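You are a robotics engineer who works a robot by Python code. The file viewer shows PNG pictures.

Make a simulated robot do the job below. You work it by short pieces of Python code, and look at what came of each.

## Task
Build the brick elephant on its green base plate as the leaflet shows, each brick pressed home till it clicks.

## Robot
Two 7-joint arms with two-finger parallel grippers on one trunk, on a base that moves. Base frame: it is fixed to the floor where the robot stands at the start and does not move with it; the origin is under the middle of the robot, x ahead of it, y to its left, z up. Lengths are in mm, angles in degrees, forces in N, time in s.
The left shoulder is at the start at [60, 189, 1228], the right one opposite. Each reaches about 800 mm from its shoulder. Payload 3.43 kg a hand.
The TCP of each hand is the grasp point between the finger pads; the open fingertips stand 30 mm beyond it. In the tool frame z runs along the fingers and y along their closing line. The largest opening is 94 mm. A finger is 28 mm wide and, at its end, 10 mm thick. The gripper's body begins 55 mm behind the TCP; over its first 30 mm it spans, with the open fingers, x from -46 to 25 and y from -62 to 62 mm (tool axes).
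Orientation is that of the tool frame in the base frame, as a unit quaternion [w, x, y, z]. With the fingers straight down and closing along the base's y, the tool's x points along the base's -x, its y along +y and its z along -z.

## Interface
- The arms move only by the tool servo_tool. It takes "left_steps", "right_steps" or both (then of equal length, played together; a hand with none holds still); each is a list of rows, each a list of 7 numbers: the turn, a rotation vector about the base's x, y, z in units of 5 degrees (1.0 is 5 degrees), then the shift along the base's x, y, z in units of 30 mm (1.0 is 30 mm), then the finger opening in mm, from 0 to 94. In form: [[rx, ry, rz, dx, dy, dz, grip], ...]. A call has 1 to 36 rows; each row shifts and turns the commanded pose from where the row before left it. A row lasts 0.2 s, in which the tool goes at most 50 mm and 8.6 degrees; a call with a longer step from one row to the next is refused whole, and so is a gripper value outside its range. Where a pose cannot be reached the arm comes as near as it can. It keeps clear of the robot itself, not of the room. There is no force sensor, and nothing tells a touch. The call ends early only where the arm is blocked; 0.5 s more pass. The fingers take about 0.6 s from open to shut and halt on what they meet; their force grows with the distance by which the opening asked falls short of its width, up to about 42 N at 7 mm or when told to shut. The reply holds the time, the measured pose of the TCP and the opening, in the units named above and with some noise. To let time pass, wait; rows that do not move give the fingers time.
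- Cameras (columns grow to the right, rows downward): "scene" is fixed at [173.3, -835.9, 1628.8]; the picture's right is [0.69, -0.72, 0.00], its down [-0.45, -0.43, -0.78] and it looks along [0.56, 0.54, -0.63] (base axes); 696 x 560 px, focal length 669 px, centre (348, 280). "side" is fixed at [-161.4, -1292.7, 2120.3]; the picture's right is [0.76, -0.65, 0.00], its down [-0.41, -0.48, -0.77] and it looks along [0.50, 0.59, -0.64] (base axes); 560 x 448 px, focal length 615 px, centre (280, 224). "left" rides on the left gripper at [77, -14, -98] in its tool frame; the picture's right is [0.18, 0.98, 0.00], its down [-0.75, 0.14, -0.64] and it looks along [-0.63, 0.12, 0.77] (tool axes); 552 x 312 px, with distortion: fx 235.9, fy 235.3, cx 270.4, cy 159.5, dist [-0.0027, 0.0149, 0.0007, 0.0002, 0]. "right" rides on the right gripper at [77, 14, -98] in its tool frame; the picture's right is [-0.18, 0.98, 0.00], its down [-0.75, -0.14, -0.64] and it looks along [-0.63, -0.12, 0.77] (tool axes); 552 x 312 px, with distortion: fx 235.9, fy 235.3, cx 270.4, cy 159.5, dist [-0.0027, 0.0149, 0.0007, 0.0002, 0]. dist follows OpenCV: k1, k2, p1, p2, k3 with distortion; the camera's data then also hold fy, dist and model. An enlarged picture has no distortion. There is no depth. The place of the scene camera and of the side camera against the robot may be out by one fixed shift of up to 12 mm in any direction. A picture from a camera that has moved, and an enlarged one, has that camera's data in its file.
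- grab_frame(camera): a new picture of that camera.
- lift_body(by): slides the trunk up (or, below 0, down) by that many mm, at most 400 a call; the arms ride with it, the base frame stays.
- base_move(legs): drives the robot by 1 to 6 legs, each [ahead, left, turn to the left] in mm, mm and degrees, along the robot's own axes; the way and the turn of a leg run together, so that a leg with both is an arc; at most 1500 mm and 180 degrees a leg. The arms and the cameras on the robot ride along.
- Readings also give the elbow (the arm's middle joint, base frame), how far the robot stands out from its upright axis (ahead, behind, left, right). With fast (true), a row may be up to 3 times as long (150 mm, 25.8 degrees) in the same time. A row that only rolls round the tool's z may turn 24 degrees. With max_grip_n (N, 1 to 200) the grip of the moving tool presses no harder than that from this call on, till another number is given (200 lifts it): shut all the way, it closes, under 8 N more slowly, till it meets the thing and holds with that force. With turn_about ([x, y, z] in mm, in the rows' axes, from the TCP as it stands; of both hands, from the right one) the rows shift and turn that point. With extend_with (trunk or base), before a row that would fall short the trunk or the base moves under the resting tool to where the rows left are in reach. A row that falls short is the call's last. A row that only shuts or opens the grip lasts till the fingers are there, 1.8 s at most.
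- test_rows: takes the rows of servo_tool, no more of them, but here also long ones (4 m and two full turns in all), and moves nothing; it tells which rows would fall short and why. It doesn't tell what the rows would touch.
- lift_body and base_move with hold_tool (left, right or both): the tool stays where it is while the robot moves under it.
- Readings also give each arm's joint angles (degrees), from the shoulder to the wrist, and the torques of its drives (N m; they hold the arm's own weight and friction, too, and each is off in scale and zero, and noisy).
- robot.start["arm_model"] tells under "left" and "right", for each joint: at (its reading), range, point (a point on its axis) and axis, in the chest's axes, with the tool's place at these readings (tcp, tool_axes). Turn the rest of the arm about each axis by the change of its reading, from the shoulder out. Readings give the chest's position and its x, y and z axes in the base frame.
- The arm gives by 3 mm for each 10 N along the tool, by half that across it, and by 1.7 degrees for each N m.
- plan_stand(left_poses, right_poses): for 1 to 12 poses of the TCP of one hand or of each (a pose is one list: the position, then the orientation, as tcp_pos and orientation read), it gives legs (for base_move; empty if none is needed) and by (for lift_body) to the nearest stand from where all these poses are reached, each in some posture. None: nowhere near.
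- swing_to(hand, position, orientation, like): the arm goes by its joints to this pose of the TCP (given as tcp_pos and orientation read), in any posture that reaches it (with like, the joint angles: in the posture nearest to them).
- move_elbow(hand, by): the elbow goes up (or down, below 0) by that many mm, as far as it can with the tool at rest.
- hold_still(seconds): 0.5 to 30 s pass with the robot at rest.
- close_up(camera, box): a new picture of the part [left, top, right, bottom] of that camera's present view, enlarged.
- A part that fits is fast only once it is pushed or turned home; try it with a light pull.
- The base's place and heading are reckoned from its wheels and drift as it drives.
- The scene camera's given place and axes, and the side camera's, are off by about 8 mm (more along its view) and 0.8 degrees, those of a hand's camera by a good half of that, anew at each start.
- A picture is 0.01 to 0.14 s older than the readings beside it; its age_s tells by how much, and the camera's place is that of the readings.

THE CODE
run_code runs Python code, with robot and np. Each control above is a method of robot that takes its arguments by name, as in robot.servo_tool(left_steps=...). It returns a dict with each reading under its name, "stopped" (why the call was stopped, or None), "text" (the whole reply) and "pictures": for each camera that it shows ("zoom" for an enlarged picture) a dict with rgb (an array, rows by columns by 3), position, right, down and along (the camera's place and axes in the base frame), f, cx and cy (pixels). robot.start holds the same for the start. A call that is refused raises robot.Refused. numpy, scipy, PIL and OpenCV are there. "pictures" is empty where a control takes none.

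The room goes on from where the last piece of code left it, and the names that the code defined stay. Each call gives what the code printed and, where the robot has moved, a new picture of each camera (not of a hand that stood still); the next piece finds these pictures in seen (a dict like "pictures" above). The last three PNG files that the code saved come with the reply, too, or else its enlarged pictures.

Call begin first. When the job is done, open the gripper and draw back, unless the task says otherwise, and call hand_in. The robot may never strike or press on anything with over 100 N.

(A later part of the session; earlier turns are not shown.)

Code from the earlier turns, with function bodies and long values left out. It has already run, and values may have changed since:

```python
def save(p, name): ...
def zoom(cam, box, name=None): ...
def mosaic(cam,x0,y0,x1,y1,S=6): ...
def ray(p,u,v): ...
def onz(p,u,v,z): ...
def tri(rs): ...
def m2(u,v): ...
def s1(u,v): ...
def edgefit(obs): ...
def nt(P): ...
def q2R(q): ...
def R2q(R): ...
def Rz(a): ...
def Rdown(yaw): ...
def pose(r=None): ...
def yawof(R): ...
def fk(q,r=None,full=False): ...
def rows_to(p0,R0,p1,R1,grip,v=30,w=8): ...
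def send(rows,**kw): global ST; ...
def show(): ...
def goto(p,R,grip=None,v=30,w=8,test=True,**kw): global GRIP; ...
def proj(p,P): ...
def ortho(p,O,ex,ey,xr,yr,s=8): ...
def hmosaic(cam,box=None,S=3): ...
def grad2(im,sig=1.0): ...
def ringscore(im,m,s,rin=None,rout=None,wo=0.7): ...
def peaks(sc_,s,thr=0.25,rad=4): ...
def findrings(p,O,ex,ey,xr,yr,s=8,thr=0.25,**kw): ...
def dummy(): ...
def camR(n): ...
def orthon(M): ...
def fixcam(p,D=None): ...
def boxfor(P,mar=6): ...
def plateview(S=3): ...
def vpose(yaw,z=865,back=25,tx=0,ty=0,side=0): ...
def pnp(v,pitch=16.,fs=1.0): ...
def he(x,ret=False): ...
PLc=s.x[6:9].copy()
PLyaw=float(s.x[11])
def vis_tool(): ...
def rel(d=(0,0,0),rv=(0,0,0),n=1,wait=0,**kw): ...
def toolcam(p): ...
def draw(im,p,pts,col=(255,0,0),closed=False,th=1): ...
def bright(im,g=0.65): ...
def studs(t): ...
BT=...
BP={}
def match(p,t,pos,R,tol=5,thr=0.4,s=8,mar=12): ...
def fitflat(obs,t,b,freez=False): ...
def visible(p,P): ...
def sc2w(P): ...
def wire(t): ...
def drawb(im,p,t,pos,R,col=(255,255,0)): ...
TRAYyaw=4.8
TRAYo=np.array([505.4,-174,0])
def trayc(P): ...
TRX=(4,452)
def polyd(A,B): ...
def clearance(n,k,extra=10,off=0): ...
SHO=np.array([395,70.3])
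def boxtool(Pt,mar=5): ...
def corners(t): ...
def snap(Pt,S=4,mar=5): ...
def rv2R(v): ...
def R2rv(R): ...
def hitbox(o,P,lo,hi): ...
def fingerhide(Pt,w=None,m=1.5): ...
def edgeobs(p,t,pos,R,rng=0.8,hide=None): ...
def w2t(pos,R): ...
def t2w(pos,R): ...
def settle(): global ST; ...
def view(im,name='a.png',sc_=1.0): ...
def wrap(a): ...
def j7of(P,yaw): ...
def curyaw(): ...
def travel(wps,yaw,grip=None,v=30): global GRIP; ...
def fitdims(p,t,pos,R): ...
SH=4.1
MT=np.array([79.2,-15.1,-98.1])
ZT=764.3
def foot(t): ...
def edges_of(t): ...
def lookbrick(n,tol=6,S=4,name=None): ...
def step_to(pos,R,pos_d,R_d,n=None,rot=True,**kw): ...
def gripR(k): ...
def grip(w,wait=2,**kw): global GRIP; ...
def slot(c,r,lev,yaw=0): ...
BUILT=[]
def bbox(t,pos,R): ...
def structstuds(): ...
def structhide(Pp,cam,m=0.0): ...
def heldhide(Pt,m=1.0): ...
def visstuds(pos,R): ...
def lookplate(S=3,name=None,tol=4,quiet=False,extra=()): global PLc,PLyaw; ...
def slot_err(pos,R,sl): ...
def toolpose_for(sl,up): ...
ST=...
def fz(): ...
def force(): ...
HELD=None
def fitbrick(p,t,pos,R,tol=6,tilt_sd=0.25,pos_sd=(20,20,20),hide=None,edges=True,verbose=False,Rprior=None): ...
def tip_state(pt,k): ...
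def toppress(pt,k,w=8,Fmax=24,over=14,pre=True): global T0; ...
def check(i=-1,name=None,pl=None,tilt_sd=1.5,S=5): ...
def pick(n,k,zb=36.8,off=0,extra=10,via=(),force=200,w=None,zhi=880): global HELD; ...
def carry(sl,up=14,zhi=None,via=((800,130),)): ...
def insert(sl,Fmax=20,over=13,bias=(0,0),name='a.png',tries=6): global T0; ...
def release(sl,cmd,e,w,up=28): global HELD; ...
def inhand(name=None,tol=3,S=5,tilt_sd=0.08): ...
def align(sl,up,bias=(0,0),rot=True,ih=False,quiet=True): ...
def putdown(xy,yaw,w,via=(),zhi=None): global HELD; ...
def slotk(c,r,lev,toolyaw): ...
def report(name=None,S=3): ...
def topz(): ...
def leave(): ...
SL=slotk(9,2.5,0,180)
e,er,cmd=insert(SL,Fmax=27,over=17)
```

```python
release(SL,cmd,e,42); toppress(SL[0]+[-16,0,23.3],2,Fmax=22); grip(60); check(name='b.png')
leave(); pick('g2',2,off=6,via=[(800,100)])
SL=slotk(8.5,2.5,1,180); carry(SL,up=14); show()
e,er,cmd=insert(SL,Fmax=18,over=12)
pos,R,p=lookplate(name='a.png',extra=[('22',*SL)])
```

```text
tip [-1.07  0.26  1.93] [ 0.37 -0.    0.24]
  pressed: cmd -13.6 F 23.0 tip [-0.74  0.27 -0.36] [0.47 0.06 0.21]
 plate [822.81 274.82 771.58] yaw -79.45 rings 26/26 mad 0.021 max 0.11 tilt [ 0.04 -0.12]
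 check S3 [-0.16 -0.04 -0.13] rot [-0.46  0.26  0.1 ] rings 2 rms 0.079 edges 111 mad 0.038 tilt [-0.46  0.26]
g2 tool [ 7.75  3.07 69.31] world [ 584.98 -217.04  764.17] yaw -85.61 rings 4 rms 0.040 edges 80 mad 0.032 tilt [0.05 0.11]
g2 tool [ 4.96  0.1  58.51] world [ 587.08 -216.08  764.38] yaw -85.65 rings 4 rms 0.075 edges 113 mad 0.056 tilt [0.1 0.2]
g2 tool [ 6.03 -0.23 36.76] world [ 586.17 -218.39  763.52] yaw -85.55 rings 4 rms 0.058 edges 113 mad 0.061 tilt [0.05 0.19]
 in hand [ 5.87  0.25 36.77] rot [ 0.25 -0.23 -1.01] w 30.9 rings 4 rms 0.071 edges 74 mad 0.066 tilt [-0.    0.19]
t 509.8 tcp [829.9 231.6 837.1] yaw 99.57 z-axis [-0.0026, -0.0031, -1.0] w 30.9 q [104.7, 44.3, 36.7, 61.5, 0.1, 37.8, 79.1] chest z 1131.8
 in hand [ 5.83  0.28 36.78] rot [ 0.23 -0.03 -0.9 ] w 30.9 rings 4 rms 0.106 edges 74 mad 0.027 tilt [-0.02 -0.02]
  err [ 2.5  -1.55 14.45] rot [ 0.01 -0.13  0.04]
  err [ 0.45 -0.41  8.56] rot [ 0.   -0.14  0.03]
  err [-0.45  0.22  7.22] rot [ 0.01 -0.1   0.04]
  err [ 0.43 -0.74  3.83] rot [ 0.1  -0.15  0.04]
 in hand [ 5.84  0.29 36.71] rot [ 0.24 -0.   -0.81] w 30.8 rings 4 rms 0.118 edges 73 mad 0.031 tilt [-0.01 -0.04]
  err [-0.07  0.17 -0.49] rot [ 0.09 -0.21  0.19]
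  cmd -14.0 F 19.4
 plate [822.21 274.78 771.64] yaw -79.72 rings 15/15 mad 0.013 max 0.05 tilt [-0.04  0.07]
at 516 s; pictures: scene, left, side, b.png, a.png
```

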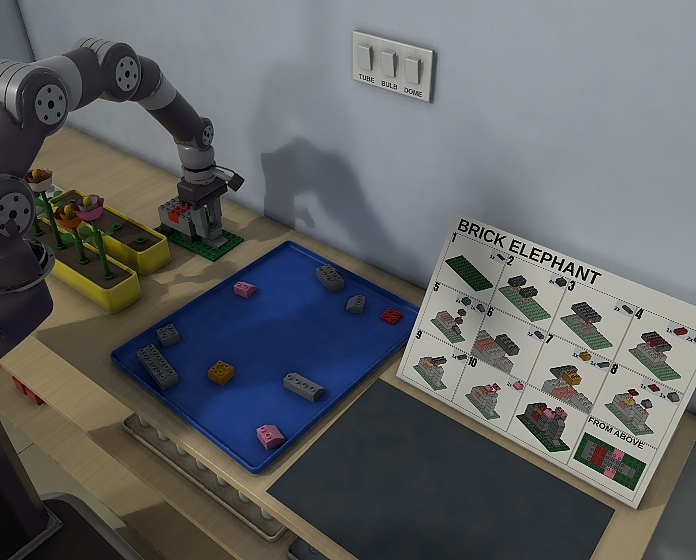

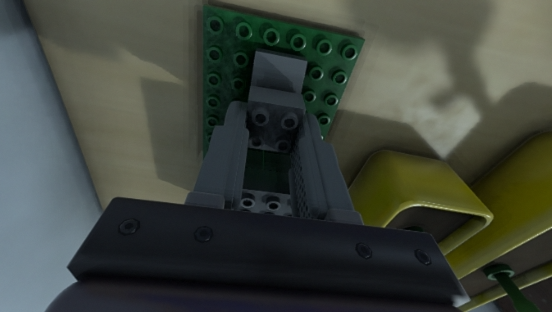

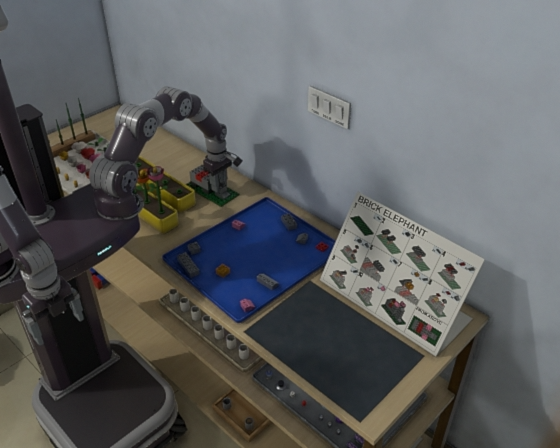

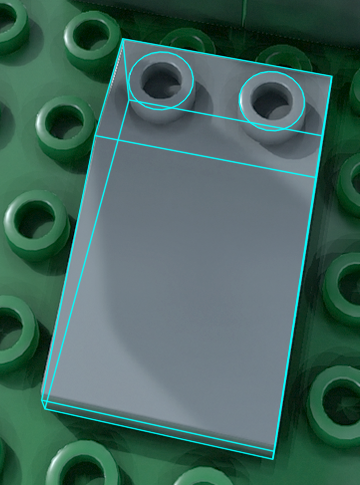

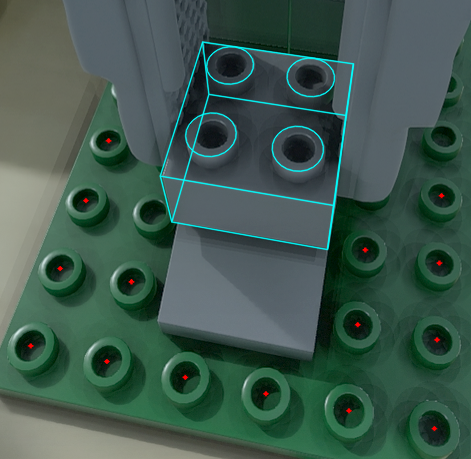

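```python
release(SL,cmd,e,42); leave(); toppress(SL[0]+[-8.5,0,23.3],1,w=0,Fmax=18,over=11); leave(); grip(94); report('a.png')
for k in (1,): print([(o,clearance('g1',k,off=o),clearance('g1',k,off=o,extra=8)) for o in (-8,-5,0,5)])
```

```text
tip [ 0.52 -0.69  3.17] [-0.06 -0.15 -0.12]
  pressed: cmd -11.3 F 20.7 tip [ 0.39 -0.19 -0.34] [ 0.14 -0.06 -0.12]
 plate [820.96 275.88 769.33] yaw -79.74 rings 50/50 mad 0.029 max 0.17 tilt [-0.21  0.07]
 heights: G2 6: -0.01 [-0.07 0.05]; RED 4: -0.04 [-0.08 -0.00]; G3 8: 0.04 [-0.08 0.22]; g2 4: 0.22 [0.18 0.31]
[(-8, (1.5, 'C'), (2.5, 'C')), (-5, (1.8, 'C'), (2.8, 'C')), (0, (2.7, 'C'), (3.5, 'C')), (5, (3.0, 'rim'), (3.2, 'rim'))]
at 530 s; pictures: scene, right, left, side, a.png
```

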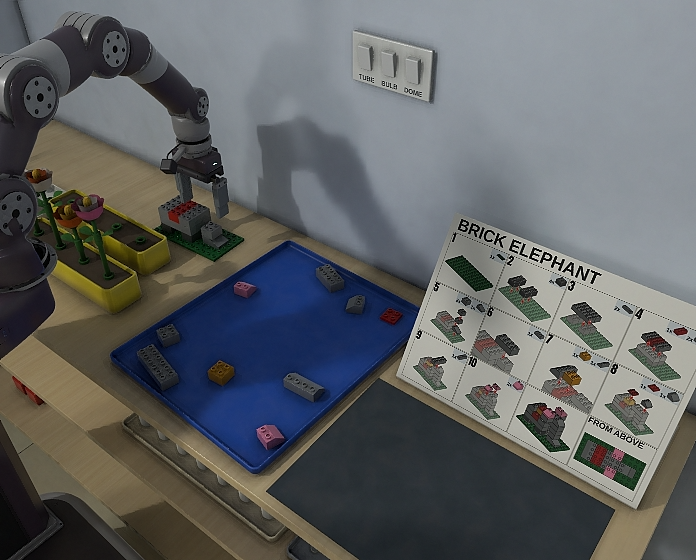

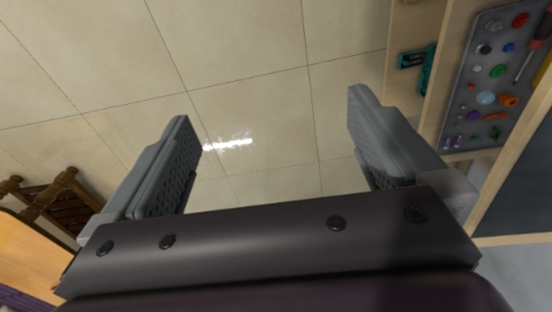

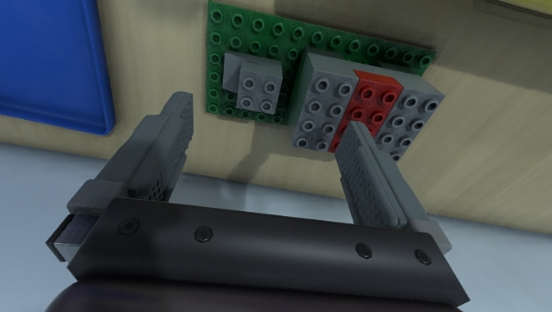

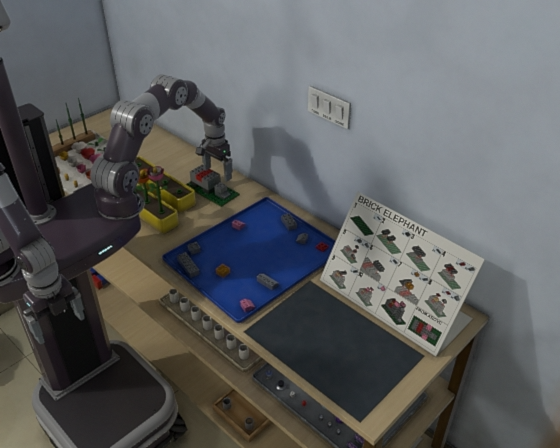

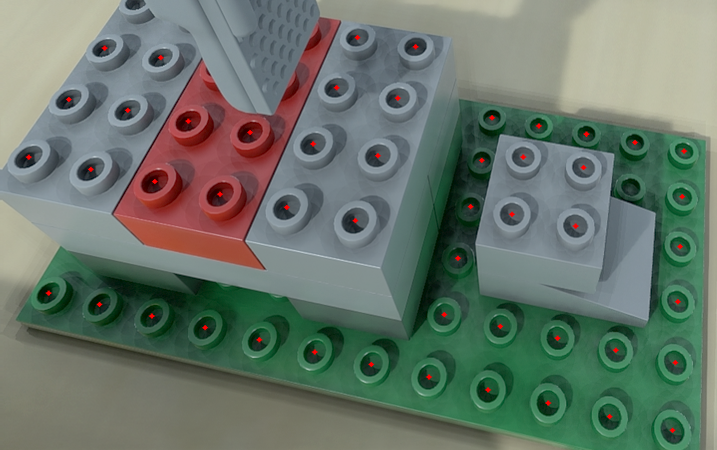

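```python
leave(); pick('g1',1,off=4,extra=8,via=[(800,100),(660,0)]); show()
SL=slotk(8.5,2.5,2,180); carry(SL,up=14,via=[(680,20),(800,100)]); show()
e,er,cmd=insert(SL,Fmax=20,over=13)
pos,R,p=lookplate(name='a.png',extra=[('22',*SL)])
```

```text
g1 tool [ 4.31  0.59 66.8 ] world [591.28  34.93 764.53] yaw -11.48 rings 4 rms 0.032 edges 113 mad 0.054 tilt [ 0.14 -0.03]
g1 tool [ 3.86 -0.5  57.99] world [590.63  35.32 764.68] yaw -11.43 rings 4 rms 0.040 edges 113 mad 0.055 tilt [ 0.15 -0.02]
g1 tool [ 5.   1.  37.5] world [589.78  35.11 763.67] yaw -11.38 rings 4 rms 0.063 edges 80 mad 0.043 tilt [-0.01 -0.  ]
 in hand [ 4.83  0.38 37.36] rot [ 0.26  0.56 -0.57] w 30.3 rings 4 rms 0.069 edges 70 mad 0.054 tilt [-0.08 -0.01]
t 539.8 tcp [590.9  39.6 838.3] yaw 78.72 z-axis [-0.0035, 0.0075, -1.0] w 30.3 q [75.4, 7.3, 62.1, 113.5, 7.2, -2.7, 80.5] chest z 1135.9
t 545.4 tcp [830.1 233.1 858.7] yaw 99.82 z-axis [-0.0081, 0.0121, -0.9999] w 30.3 q [104.5, 52.0, 15.6, 77.9, -1.3, 34.6, 80.6] chest z 1141.5
 in hand [ 5.24  0.16 36.61] rot [ 0.26  0.57 -0.79] w 30.3 rings 4 rms 0.162 edges 70 mad 0.091 tilt [-0.08 -0.01]
  err [-0.7  -0.09 17.19] rot [-0.12  0.19  0.22]
  err [-0.17 -0.79  8.37] rot [-0.11  0.19  0.21]
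  err [-0.48  0.4   5.69] rot [ 0.11 -0.22 -0.27]
  err [0.37 0.38 3.48] rot [ 0.12 -0.21 -0.  ]
 in hand [ 5.1   0.32 36.99] rot [ 0.24  0.66 -0.59] w 30.3 rings 4 rms 0.062 edges 69 mad 0.136 tilt [-0.18  0.01]
  err [ 0.11  0.28 -0.28] rot [ 0.19 -0.13 -0.13]
  cmd -14.0 F 25.0
 plate [823.15 274.85 771.36] yaw -79.71 rings 20/20 mad 0.015 max 0.08 tilt [0.04 0.03]
at 552 s; pictures: scene, left, side, a.png
```

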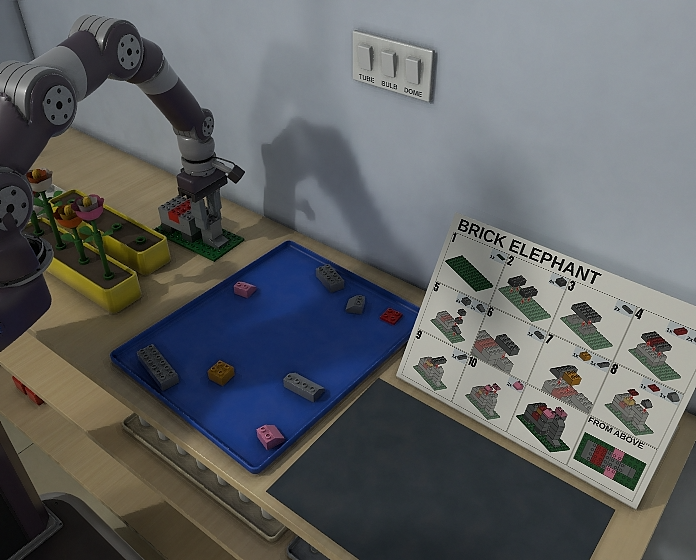

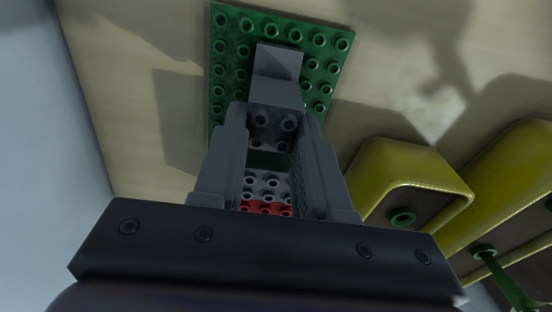

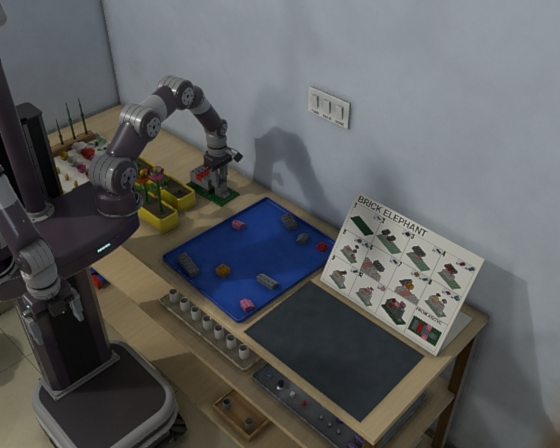

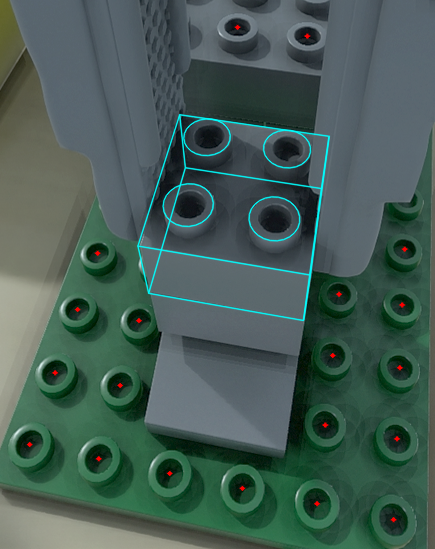

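```python
release(SL,cmd,e,42); leave(); toppress(SL[0]+[-8,0,23.3],1,w=0,Fmax=18,over=11); leave(); grip(94)
travel([PLc+Rz(PLyaw)@[30,-45,115]],PLyaw+90); rel(wait=1); report('a.png')
yaw=BP['G1'][3]+90
travel([[830,120,890],[900,-50,860]],yaw,grip=74); goto([910,-52,835],Rdown(yaw)); rel(wait=1); show()
pos,R,p=lookbrick('G1')
p=toolcam(hmosaic('left',[160,40,390,200],3)); im=bright(p['rgb'])
for X in (TRX[1],):
    for z in (776,):
        L=np.array([[X,y,z] for y in (40,180)])@Rz(TRAYyaw).T+TRAYo; draw(im,p,[w2t(q,np.eye(3))[0] for q in L])
view(im,'b.png'); print([(o,clearance('G1',1,off=o)) for o in (-6,-4,0)])
```

```text
tip [0.33 0.23 1.9 ] [-0.22  0.16 -0.02]
  pressed: cmd -11.1 F 20.3 tip [ 0.17  0.84 -0.39] [ 0.14  0.19 -0.08]
 plate [822.9  274.69 771.14] yaw -79.68 rings 42/42 mad 0.044 max 0.19 tilt [-0.18 -0.16]
 heights: RED 5: 0.03 [-0.09 0.09]; G3 8: 0.05 [-0.07 0.18]; g1 4: 0.17 [0.13 0.23]
t 571.9 tcp [910.8 -52.3 836.9] yaw -16.55 z-axis [-0.0076, 0.0031, -1.0] w 73.7 q [71.1, 68.4, 9.1, 55.3, 0.0, 47.5, -3.4] chest z 1141.5
G1 tool [-7.31 -0.24 71.6 ] world [917.19 -54.38 765.24] yaw -104.53 rings 8 rms 0.011 edges 162 mad 0.049 tilt [0.22 0.03]
[(-6, (8.4, 'rim')), (-4, (6.5, 'rim')), (0, (2.7, 'rim'))]
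at 572 s; pictures: scene, right, left, side, a.png, b.png
```

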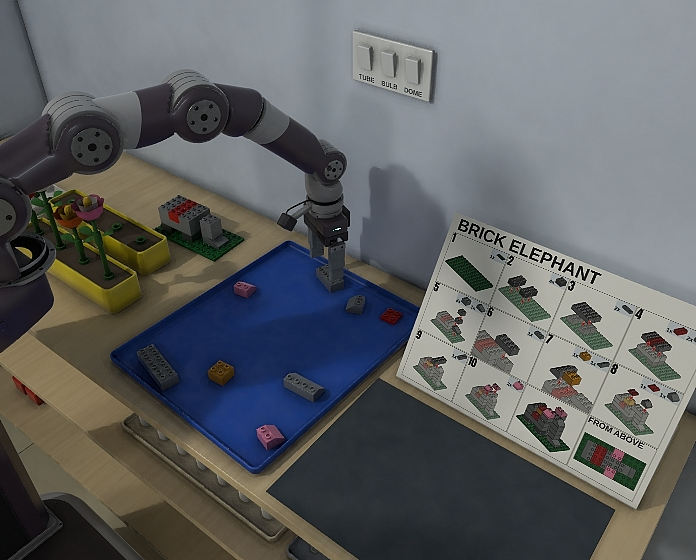

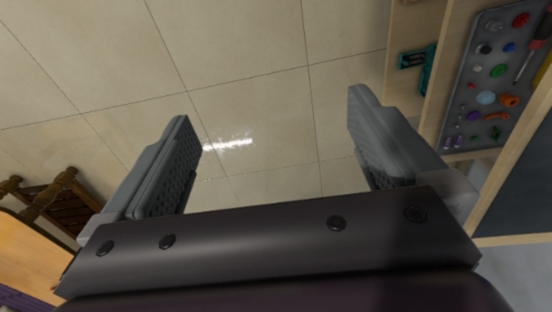

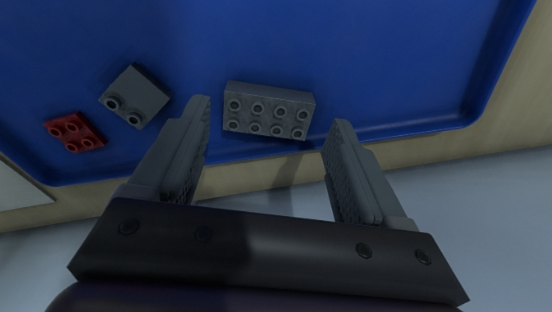

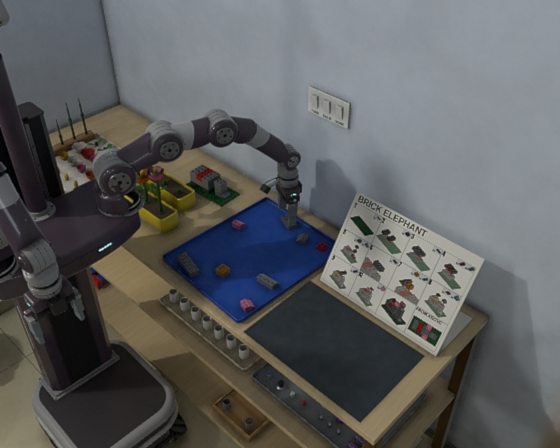

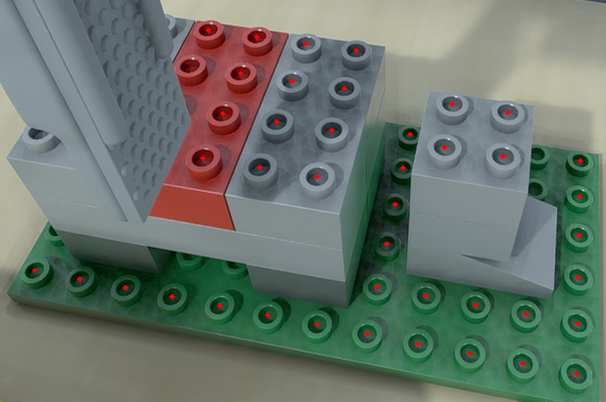

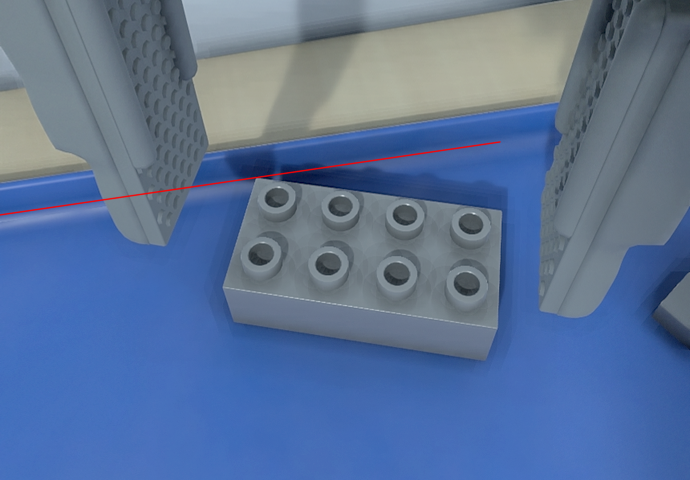

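```python
pick('G1',1,off=-1,zhi=850); show()
SL=slotk(7.5,2.5,3,90); carry(SL,up=14,via=[(840,100)]); show()
e,er,cmd=insert(SL,Fmax=27,over=17)
pos,R,p=lookplate(name='a.png',extra=[('24',*SL)])
```

```text
G1 tool [ 0.64  0.49 68.66] world [916.9  -55.16 764.44] yaw -104.43 rings 8 rms 0.020 edges 163 mad 0.048 tilt [0.18 0.1 ]
G1 tool [-0.4  -0.22 58.03] world [917.08 -53.62 764.27] yaw -104.44 rings 8 rms 0.014 edges 163 mad 0.042 tilt [0.19 0.09]
G1 tool [-0.61  0.01 36.57] world [916.54 -54.99 763.44] yaw -104.56 rings 8 rms 0.024 edges 162 mad 0.041 tilt [0.18 0.1 ]
 in hand [-0.7   0.36 36.64] rot [0.18 0.06 0.05] w 62.0 rings 8 rms 0.058 edges 95 mad 0.050 tilt [-0.03  0.07]
t 578.5 tcp [915.7 -53.4 836.3] yaw -14.70 z-axis [-0.0005, -0.004, -1.0] w 62.0 q [71.1, 69.3, 8.7, 53.7, 0.4, 48.3, -1.7] chest z 1141.5
t 583.4 tcp [827.8 242.9 875.2] yaw 10.44 z-axis [-0.0025, 0.0058, -1.0] w 62.0 q [105.8, 48.2, 19.0, 75.9, -0.6, 36.9, -10.6] chest z 1142.5
 in hand [-0.77  0.39 36.82] rot [0.2  0.33 0.02] w 62.0 rings 8 rms 0.106 edges 96 mad 0.092 tilt [-0.3   0.05]
  err [ 0.89 -0.61 14.14] rot [-0.46  0.08  0.11]
  err [0.02 0.35 8.76] rot [ 0.17 -0.06 -0.39]
  err [ 0.26 -0.14  6.31] rot [ 0.12 -0.08  0.12]
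  err [0.05 0.34 2.79] rot [ 0.15 -0.08  0.07]
 in hand [-0.78  0.38 36.76] rot [ 0.2   0.39 -0.01] w 62.0 rings 8 rms 0.084 edges 83 mad 0.164 tilt [-0.35  0.05]
  err [ 0.03  0.42 -0.55] rot [ 0.35 -0.26  0.03]
  cmd -17.0 F 29.8
 plate [822.77 274.62 771.46] yaw -79.70 rings 33/33 mad 0.017 max 0.10 tilt [-0.06  0.11]
at 591 s; pictures: scene, right, left, side, a.png
```

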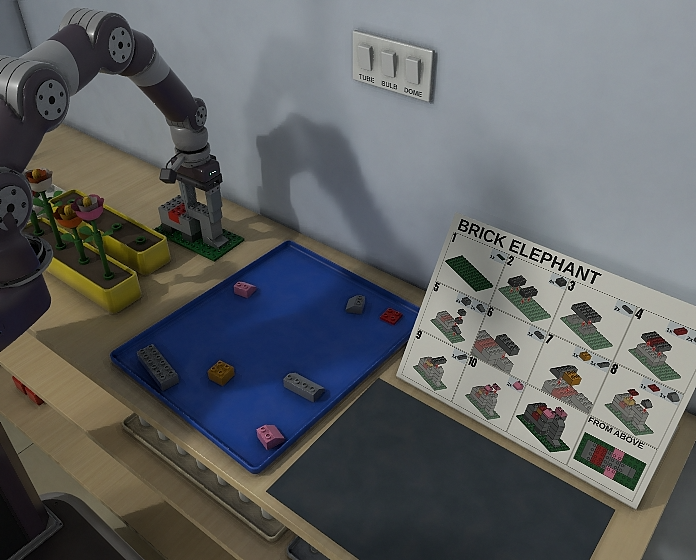

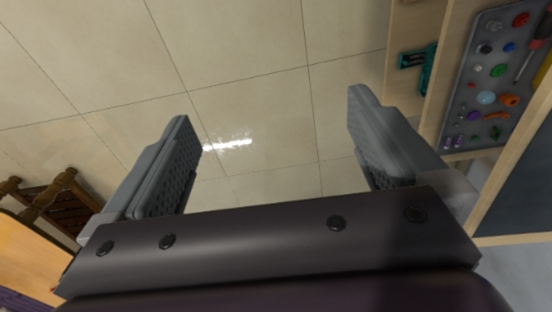

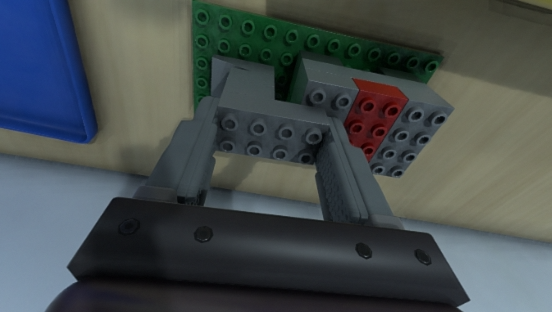

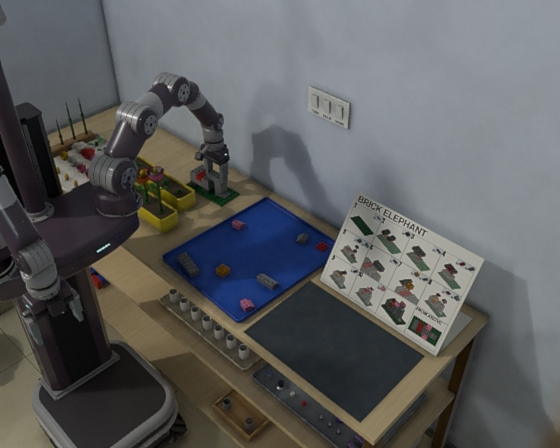

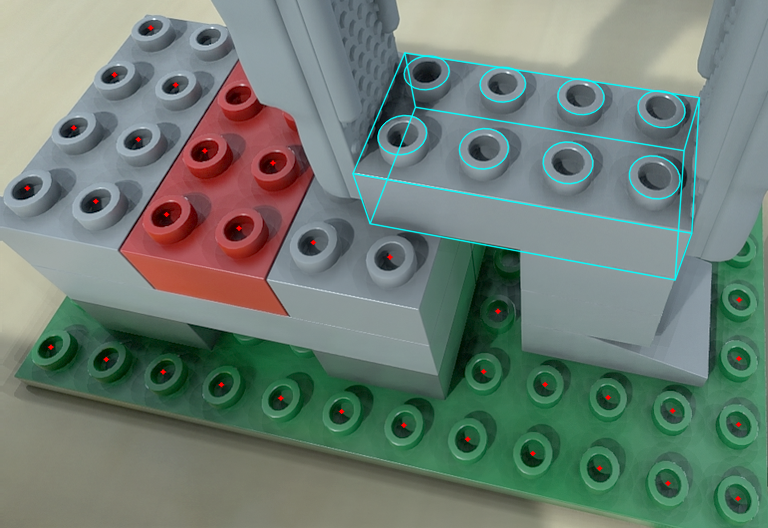

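```python
release(SL,cmd,e,72); leave()
toppress(SL[0]+[8,0,23.3],1,w=0,Fmax=22); toppress(SL[0]+[-24,0,23.3],1,w=0,Fmax=20,over=12); leave(); grip(94)
travel([PLc+Rz(PLyaw)@[10,-35,135]],PLyaw+90); rel(wait=1); report('b.png')
print(clearance('OR',0),clearance('OR',1))
pick('OR',2,via=[(800,100)])
SL=slotk(3.5,2.5,3,180); carry(SL,up=14); show()
e,er,cmd=insert(SL,Fmax=20,over=13)
pos,R,p=lookplate(name='a.png',extra=[('22',*SL)])
```

```text
tip [-0.16 -0.82  1.94] [-0.05  0.11  0.07]
  pressed: cmd -13.6 F 24.6 tip [ 0.26 -0.83 -0.33] [0.29 0.16 0.03]
  tip [-0.5  -0.2   2.13] [ 0.01  0.09 -0.  ]
  pressed: cmd -12.4 F 22.1 tip [-0.32 -0.22 -0.27] [ 0.35  0.11 -0.01]
 plate [823.64 276.77 771.13] yaw -79.52 rings 41/42 mad 0.030 max 0.13 tilt [-0.22 -0.04]
 heights: G2 1: 0.10 [0.10 0.10]; RED 8: 0.01 [-0.11 0.12]; G3 5: 0.01 [-0.16 0.20]; G1 8: 0.04 [-0.07 0.14]
(44.6, 'C') (43.7, 'C')
OR tool [-0.76  3.07 67.6 ] world [ 602.84 -109.07  764.62] yaw -77.28 rings 4 rms 0.077 edges 80 mad 0.041 tilt [-0.03 -0.04]
OR tool [-0.03  0.59 59.01] world [ 603.73 -109.67  763.99] yaw -77.11 rings 4 rms 0.079 edges 113 mad 0.043 tilt [-0.01 -0.03]
OR tool [ 0.04 -1.07 36.38] world [ 603.19 -110.42  764.23] yaw -77.18 rings 4 rms 0.091 edges 112 mad 0.047 tilt [ 0.02 -0.08]
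 in hand [-0.97  0.34 36.68] rot [ 0.24  0.33 -0.83] w 30.3 rings 4 rms 0.082 edges 42 mad 0.041 tilt [-0.01 -0.05]
t 626.6 tcp [819.  306.1 874.9] yaw 99.66 z-axis [-0.0061, 0.0052, -1.0] w 30.2 q [113.2, 57.6, 3.8, 79.6, -0.6, 39.1, 71.2] chest z 1138.6
 in hand [-1.01  0.37 36.77] rot [ 0.24  0.37 -0.62] w 30.2 rings 4 rms 0.082 edges 45 mad 0.071 tilt [-0.01 -0.09]
  err [-0.6  -0.28 13.27] rot [-0.05 -0.02 -0.23]
  err [-0.2  -0.25  8.84] rot [-0.07 -0.01 -0.24]
  err [0.03 0.33 6.37] rot [-0.1  -0.05  0.27]
  err [-0.11  0.1   2.55] rot [-0.07  0.01  0.26]
 in hand [-1.14  0.41 36.99] rot [ 0.24  0.34 -0.63] w 30.2 rings 4 rms 0.077 edges 43 mad 0.074 tilt [-0.01 -0.06]
  err [-0.26  0.12 -0.92] rot [ 0.49 -0.09  0.18]
  cmd -14.0 F 21.9
 plate [824.58 275.02 771.59] yaw -79.58 rings 12/12 mad 0.021 max 0.09 tilt [-0.05  0.06]
at 633 s; pictures: scene, left, side, b.png, a.png
```

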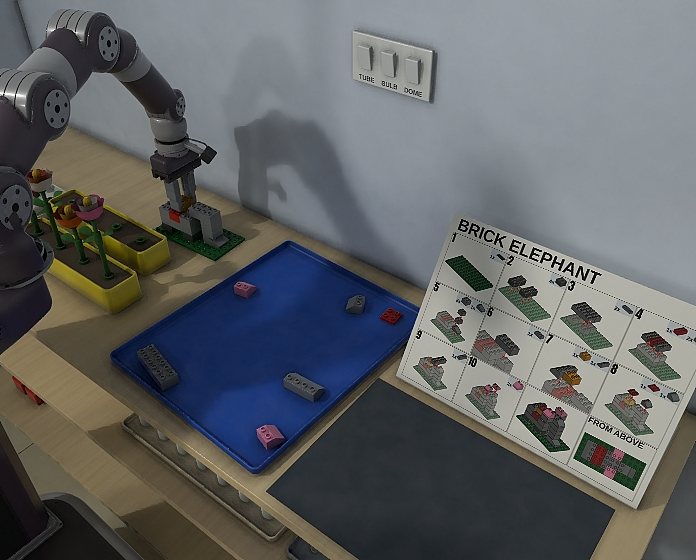

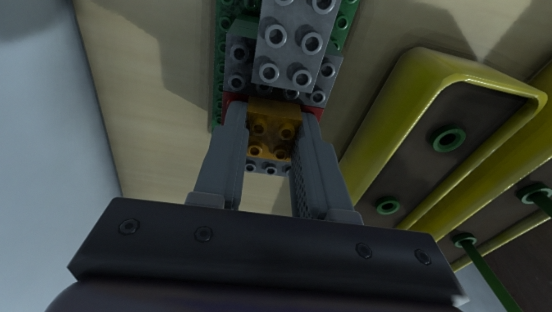

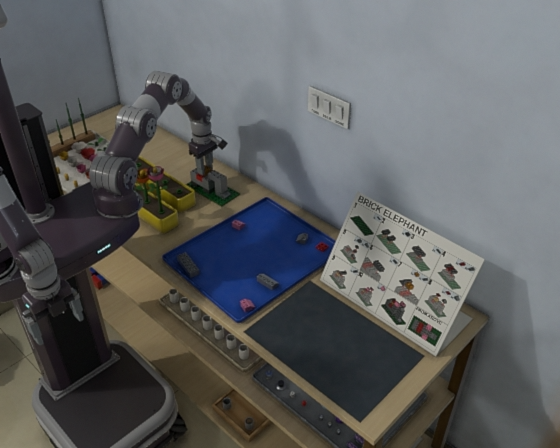

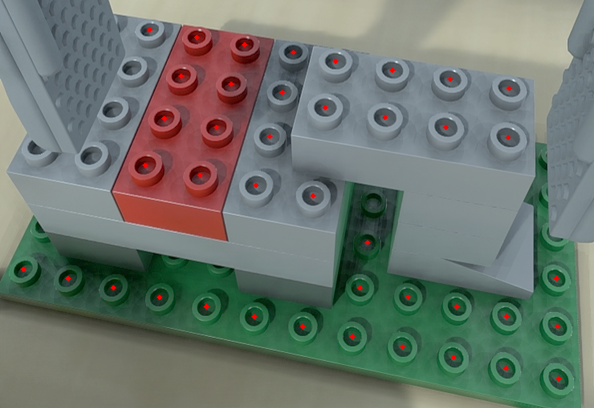

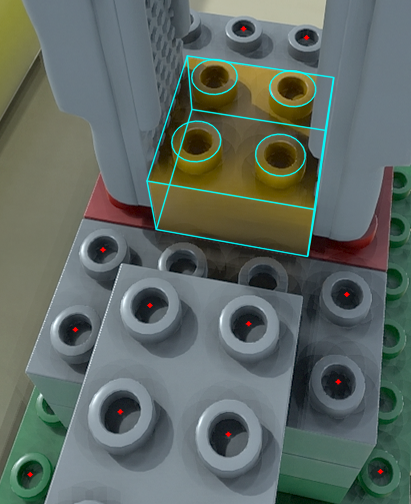

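```python
def inhand(name=None,tol=3,S=5,tilt_sd=0.08):
    t=BT[HELD['n']]; p=snap(HELD['pos']+corners(t)@HELD['R'].T,S,mar=5)
    pp,pR=w2t(PLc,Rz(PLyaw)); cam=pR.T@(MT-pp)
    def hide(Pt):
        Pp=(Pt-pp)@pR; h=np.zeros(len(Pt),bool)
        for (n_,t_,p_,R_) in BUILT:
            lo,hi=bbox(t_,p_,R_); h|=hitbox(cam,Pp,lo-1,hi+[1,1,1])
            for s_ in p_+studs(t_)@R_.T:
                if s_[2]>Pp[:,2].min()+5: h|=hitbox(cam,Pp,s_-[5.5,5.5,SH],s_+[5.5,5.5,1])
        return h
    pos,R,info=fitbrick(p,t,HELD['pos'],HELD['R'],tol=tol,tilt_sd=tilt_sd,pos_sd=(3,3,1.5),Rprior=HELD['R0'],hide=hide)
    print(' in hand',pos,'rot',R2rv(R@gripR(HELD['k']).T),'w',ST['left_gripper_width'],info)
    HELD.update(pos=pos,R=R)
    if name:
        im=bright(p['rgb']); drawb(im,p,t,pos,R); view(im,name)
    return p
release(SL,cmd,e,42); leave(); toppress(SL[0]+[0,0,23.3],1); leave()
pick('S4',0,via=[(800,100)],zb=36.3); inhand('b.png')
SL=slotk(1.5,2.5,3,180); print(SL[1][:,0]); carry(SL,up=28); show()
align(SL,22,bias=(-1.4,0),ih=True); align(SL,14,bias=(-1.1,0))
pos,R,p=lookplate(name='a.png',extra=[('S4',*SL)])
```

```text
tip [ 0.09 -1.2   3.61] [-0.31  0.1   0.01]
  pressed: cmd -15.9 F 28.1 tip [-0.36 -0.16 -0.32] [ 0.37  0.2  -0.02]
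S4 tool [-0.91 -1.21 67.58] world [ 685.72 -231.05  765.01] yaw 11.19 rings 4 rms 0.029 edges 222 mad 0.043 tilt [ 0.   -0.15]
S4 tool [ 0.74  0.11 58.15] world [ 686.01 -231.42  762.95] yaw 11.37 rings 4 rms 0.031 edges 209 mad 0.031 tilt [-0.04 -0.2 ]
S4 tool [ 0.74 -0.   35.29] world [ 685.65 -231.52  764.21] yaw 11.23 rings 4 rms 0.028 edges 208 mad 0.034 tilt [-0.   -0.28]
S4 tool [-0.44  0.7  36.59] world [ 686.88 -232.4   763.61] yaw 11.23 rings 4 rms 0.023 edges 207 mad 0.038 tilt [ 0.   -0.26]
 in hand [-0.7   0.37 36.96] rot [0.23 0.18 0.21] w 62.4 rings 4 rms 0.047 edges 137 mad 0.035 tilt [ 0.02 -0.01]
 in hand [-0.61  0.38 36.78] rot [0.23 0.51 0.15] w 62.4 rings 4 rms 0.142 edges 138 mad 0.062 tilt [0.02 0.32]
[-1.  0.  0.]
t 663.9 tcp [815.7 338.8 888.1] yaw 100.39 z-axis [-0.0064, 0.0079, -0.9999] w 62.4 q [116.6, 55.0, 9.4, 72.2, -0.8, 43.4, 68.7] chest z 1139.7
 in hand [-0.71  0.36 37.01] rot [0.23 0.47 0.17] w 62.4 rings 4 rms 0.074 edges 136 mad 0.057 tilt [0.02 0.28]
  err [-1.12 -0.15 27.68] rot [-0.02 -0.02 -0.11]
  err [-0.95  0.04 22.41] rot [-0.04 -0.09  0.34]
 plate [826.19 275.42 770.98] yaw -79.62 rings 12/12 mad 0.032 max 0.09 tilt [-0.02  0.13]
at 665 s; pictures: scene, left, side, b.png, a.png
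```

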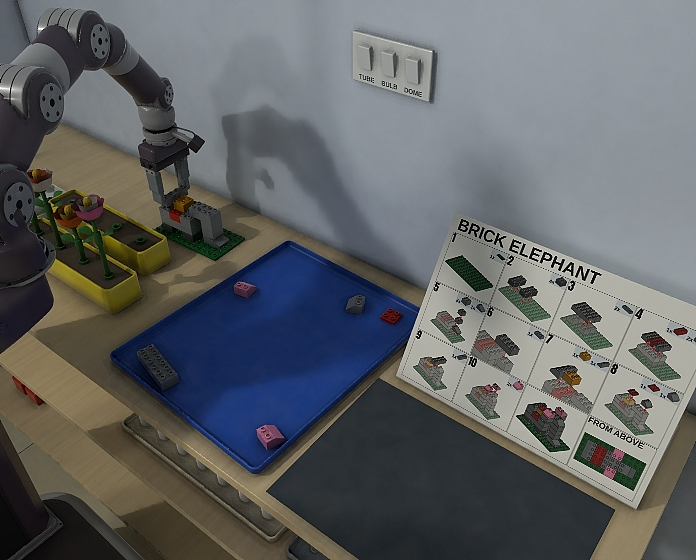

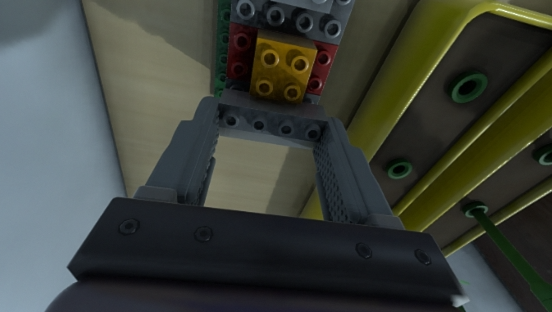

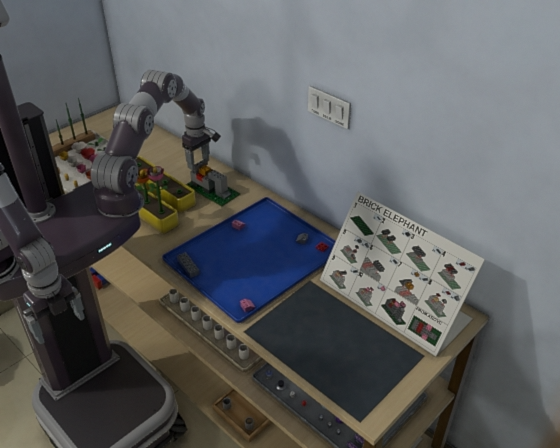

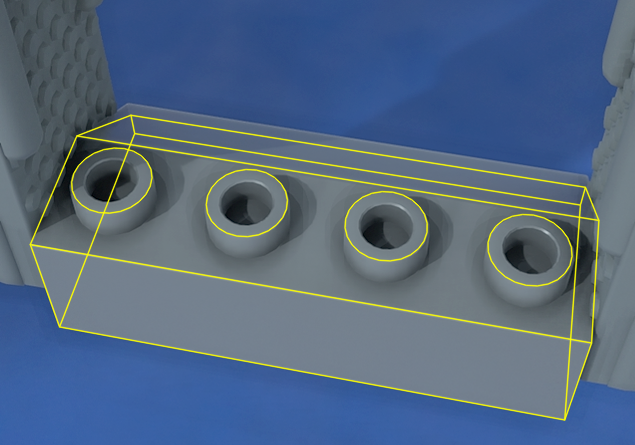

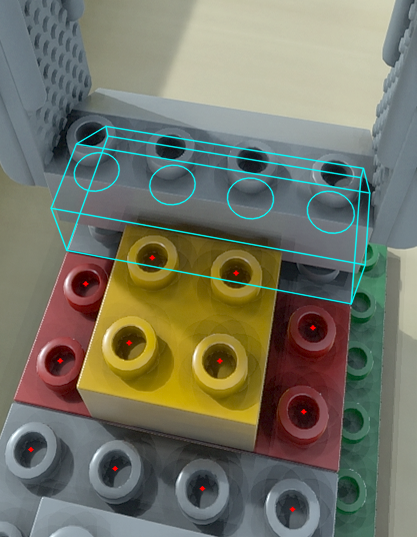

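```python
e,er,cmd=insert(SL,bias=(-0.3,0),Fmax=30,over=19)
release(SL,cmd,e,74); leave(); toppress(SL[0]+[6,0,23.3],1,w=0,Fmax=28,over=17); leave(); grip(94)
travel([PLc+Rz(PLyaw)@[-35,-35,135]],PLyaw+90); rel(wait=1); report('a.png'); check(name='b.png')
```

```text
in hand [-0.86  0.38 41.03] rot [ 0.23  0.85 -0.27] w 62.6 rings 4 rms 0.050 edges 124 mad 0.139 tilt [0.02 0.66]
  err [-1.87 -0.38 10.1 ] rot [-0.1  -0.38  0.27]
  err [-0.97  0.24  8.01] rot [-0.01  0.25  0.24]
  err [ 0.01 -0.29  6.61] rot [ 0.18 -0.18 -0.22]
  err [-0.35  0.1   2.66] rot [ 0.24 -0.13 -0.25]
 in hand [-0.8   0.38 40.89] rot [ 0.23  0.64 -0.24] w 62.6 rings 4 rms 0.079 edges 83 mad 0.109 tilt [0.02 0.45]
  err [-0.28  0.12 -0.57] rot [ 0.49  0.27 -0.25]
  cmd -20.0 F 33.5
  tip [-0.06  0.16  2.93] [-0.21  0.09  0.12]
  pressed: cmd -16.6 F 28.5 tip [ 0.09  0.05 -0.28] [0.31 0.1  0.12]
 plate [826.83 276.6  771.01] yaw -79.84 rings 34/34 mad 0.028 max 0.15 tilt [-0.13  0.12]
 heights: RED 2: -0.06 [-0.06 -0.06]; G3 5: 0.03 [-0.07 0.10]; G1 2: 0.03 [0.02 0.03]; OR 4: 0.04 [-0.05 0.07]; S4 4: 0.11 [0.02 0.23]
 plate [826.8  276.6  771.06] yaw -79.84 rings 34/34 mad 0.028 max 0.14 tilt [-0.13  0.12]
 check S4 [ 0.06  0.25 -0.36] rot [ 0.21 -0.58 -0.03] rings 4 rms 0.030 edges 137 mad 0.041 tilt [-0.21  0.58]
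at 689 s; pictures: scene, left, side, a.png, b.png
```

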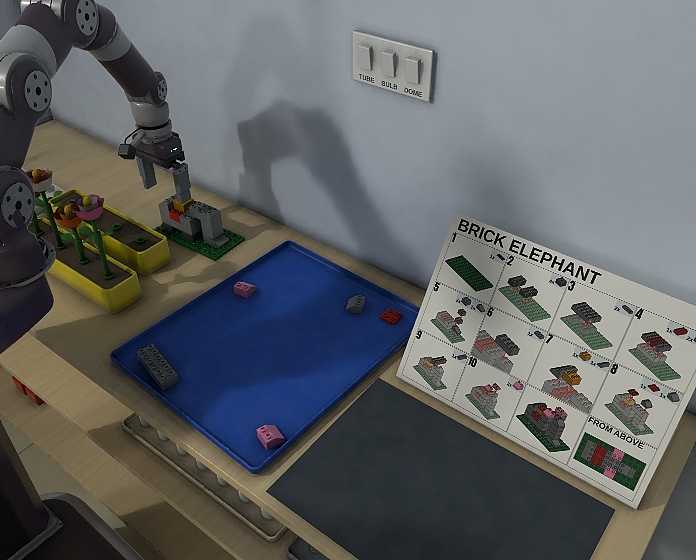

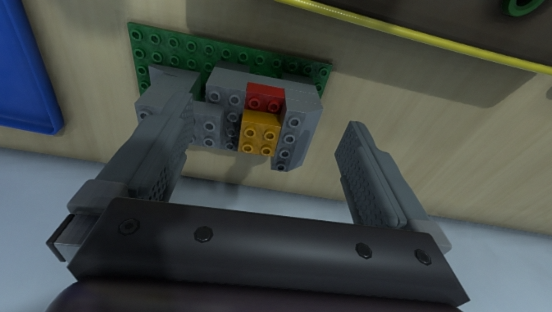

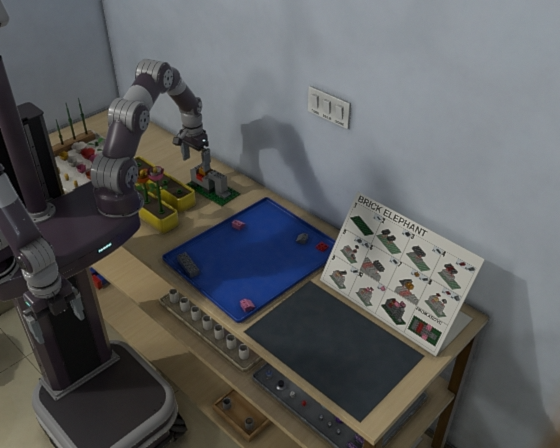

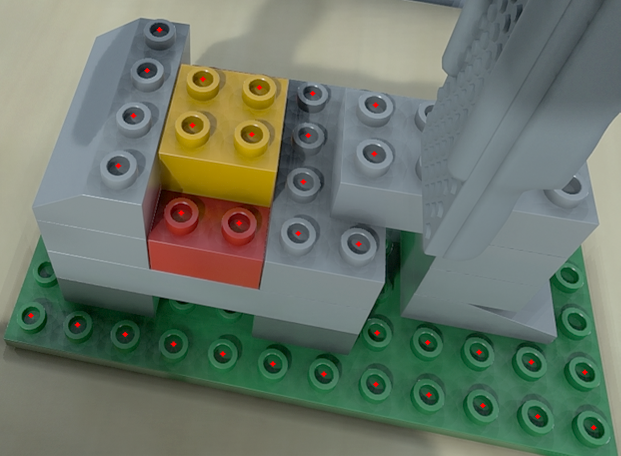

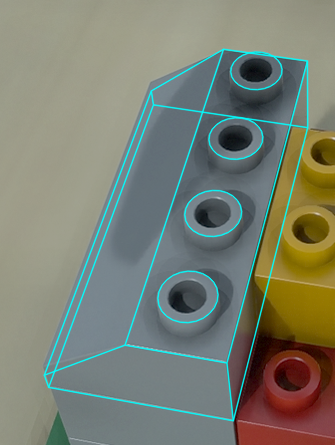

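```python
leave(); travel([[800,100,920],[690,-10,900]],5,grip=60)
ST=robot.base_move(legs=[[180,0,0]]); print(ST['stopped'],ST['robot x, y, heading']); settle(); show()
SHO0=SHO.copy(); SHO=fk(ST['left_joint angles'],full=True)[2][1][:2]; print(SHO)
travel([[880,-190,860]],8); rel(wait=1); show()
lookbrick('S2',tol=7.5,name='b.png'); lookbrick('RP',tol=7.5,name='a.png')
```

```text
None [218.7, -69.1, -84.5]
t 694.4 tcp [ 708.2 -188.7  899.8] yaw 5.16 z-axis [0.0003, -0.006, -1.0] w 59.5 q [69.7, 23.7, 27.3, 115.2, 1.1, 13.7, 18.7] chest z 1141.3
[ 410.62 -108.94]
t 696.6 tcp [ 880.8 -189.8  860.8] yaw 7.91 z-axis [0.0001, -0.002, -1.0] w 59.5 q [74.7, 53.3, 14.3, 76.1, 0.3, 36.2, 17.2] chest z 1141.3
S2 tool [-21.11  42.81  96.56] world [ 895.83 -144.68  764.15] yaw 124.06 rings 2 rms 0.078 edges 100 mad 0.069 tilt [-0.17 -0.09]
RP tool [-40.46 -29.15  96.94] world [ 924.9  -213.3   763.91] yaw -79.06 rings 2 rms 0.035 edges 33 mad 0.068 tilt [0.07 0.  ]
at 697 s; pictures: scene, right, left, side, b.png, a.png
```

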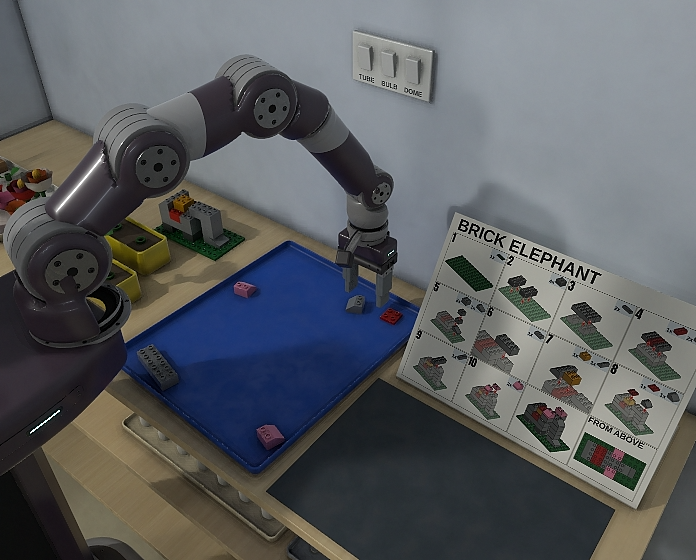

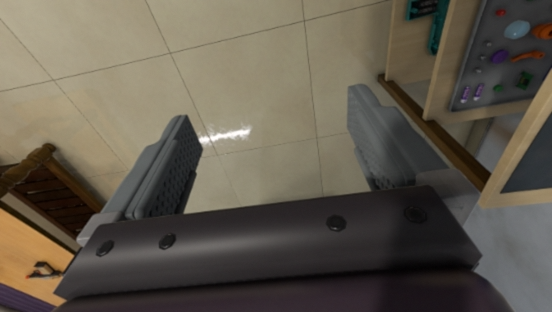

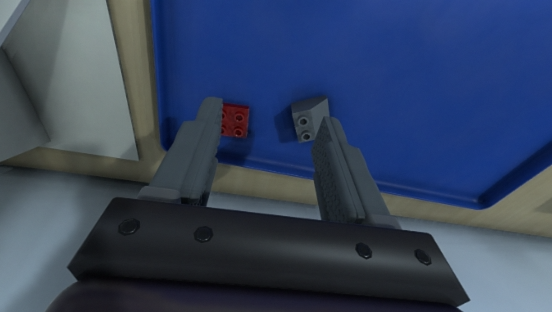

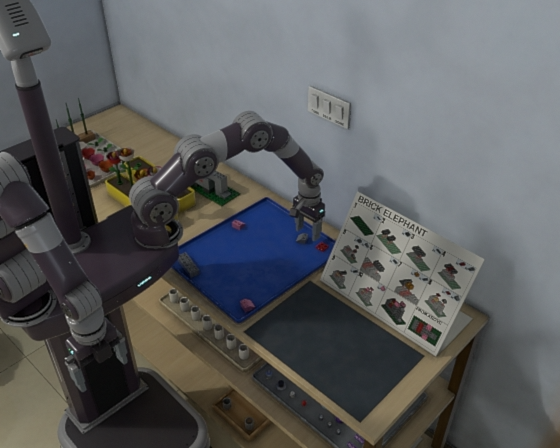

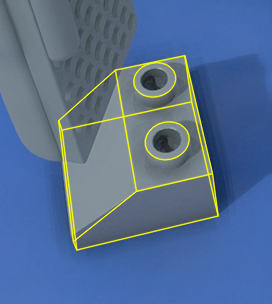

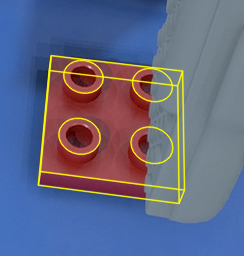

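```python
pick('RP',1,zb=31.0,force=20,zhi=860); inhand('a.png'); show()
putdown((760,-40),-80,44)
```

```text
RP tool [-0.01  1.64 68.9 ] world [ 925.47 -212.36  764.1 ] yaw -79.22 rings 4 rms 0.055 edges 68 mad 0.056 tilt [0.06 0.05]
RP tool [-0.58 -0.6  57.18] world [ 924.41 -213.86  763.72] yaw -79.15 rings 4 rms 0.054 edges 89 mad 0.063 tilt [0.06 0.01]
RP tool [-0.19  1.55 32.  ] world [ 923.62 -215.43  764.4 ] yaw -79.10 rings 4 rms 0.085 edges 68 mad 0.048 tilt [-0.01  0.04]
RP tool [ 0.11  1.02 31.62] world [ 925.12 -213.31  763.58] yaw -79.13 rings 4 rms 0.092 edges 68 mad 0.049 tilt [-0.03  0.02]
 in hand [ 0.52  0.47 31.42] rot [ 0.24  0.3  -0.12] w 31.4 rings 4 rms 0.114 edges 46 mad 0.062 tilt [-0.04  0.01]
 in hand [ 0.46  0.47 31.5 ] rot [ 0.25  0.29 -0.16] w 31.4 rings 4 rms 0.106 edges 46 mad 0.043 tilt [-0.03  0.  ]
t 705.0 tcp [ 924.7 -214.9  832.4] yaw 10.67 z-axis [-0.002, -0.0002, -1.0] w 31.4 q [72.7, 67.4, 8.7, 59.3, -0.1, 44.6, 22.3] chest z 1140.7
 in hand [ 0.35  0.48 31.74] rot [ 0.25  0.3  -0.24] w 31.4 rings 4 rms 0.106 edges 46 mad 0.047 tilt [-0.04  0.  ]
 put [759.19 -39.69 763.56]
at 712 s; pictures: scene, left, side, a.png
```

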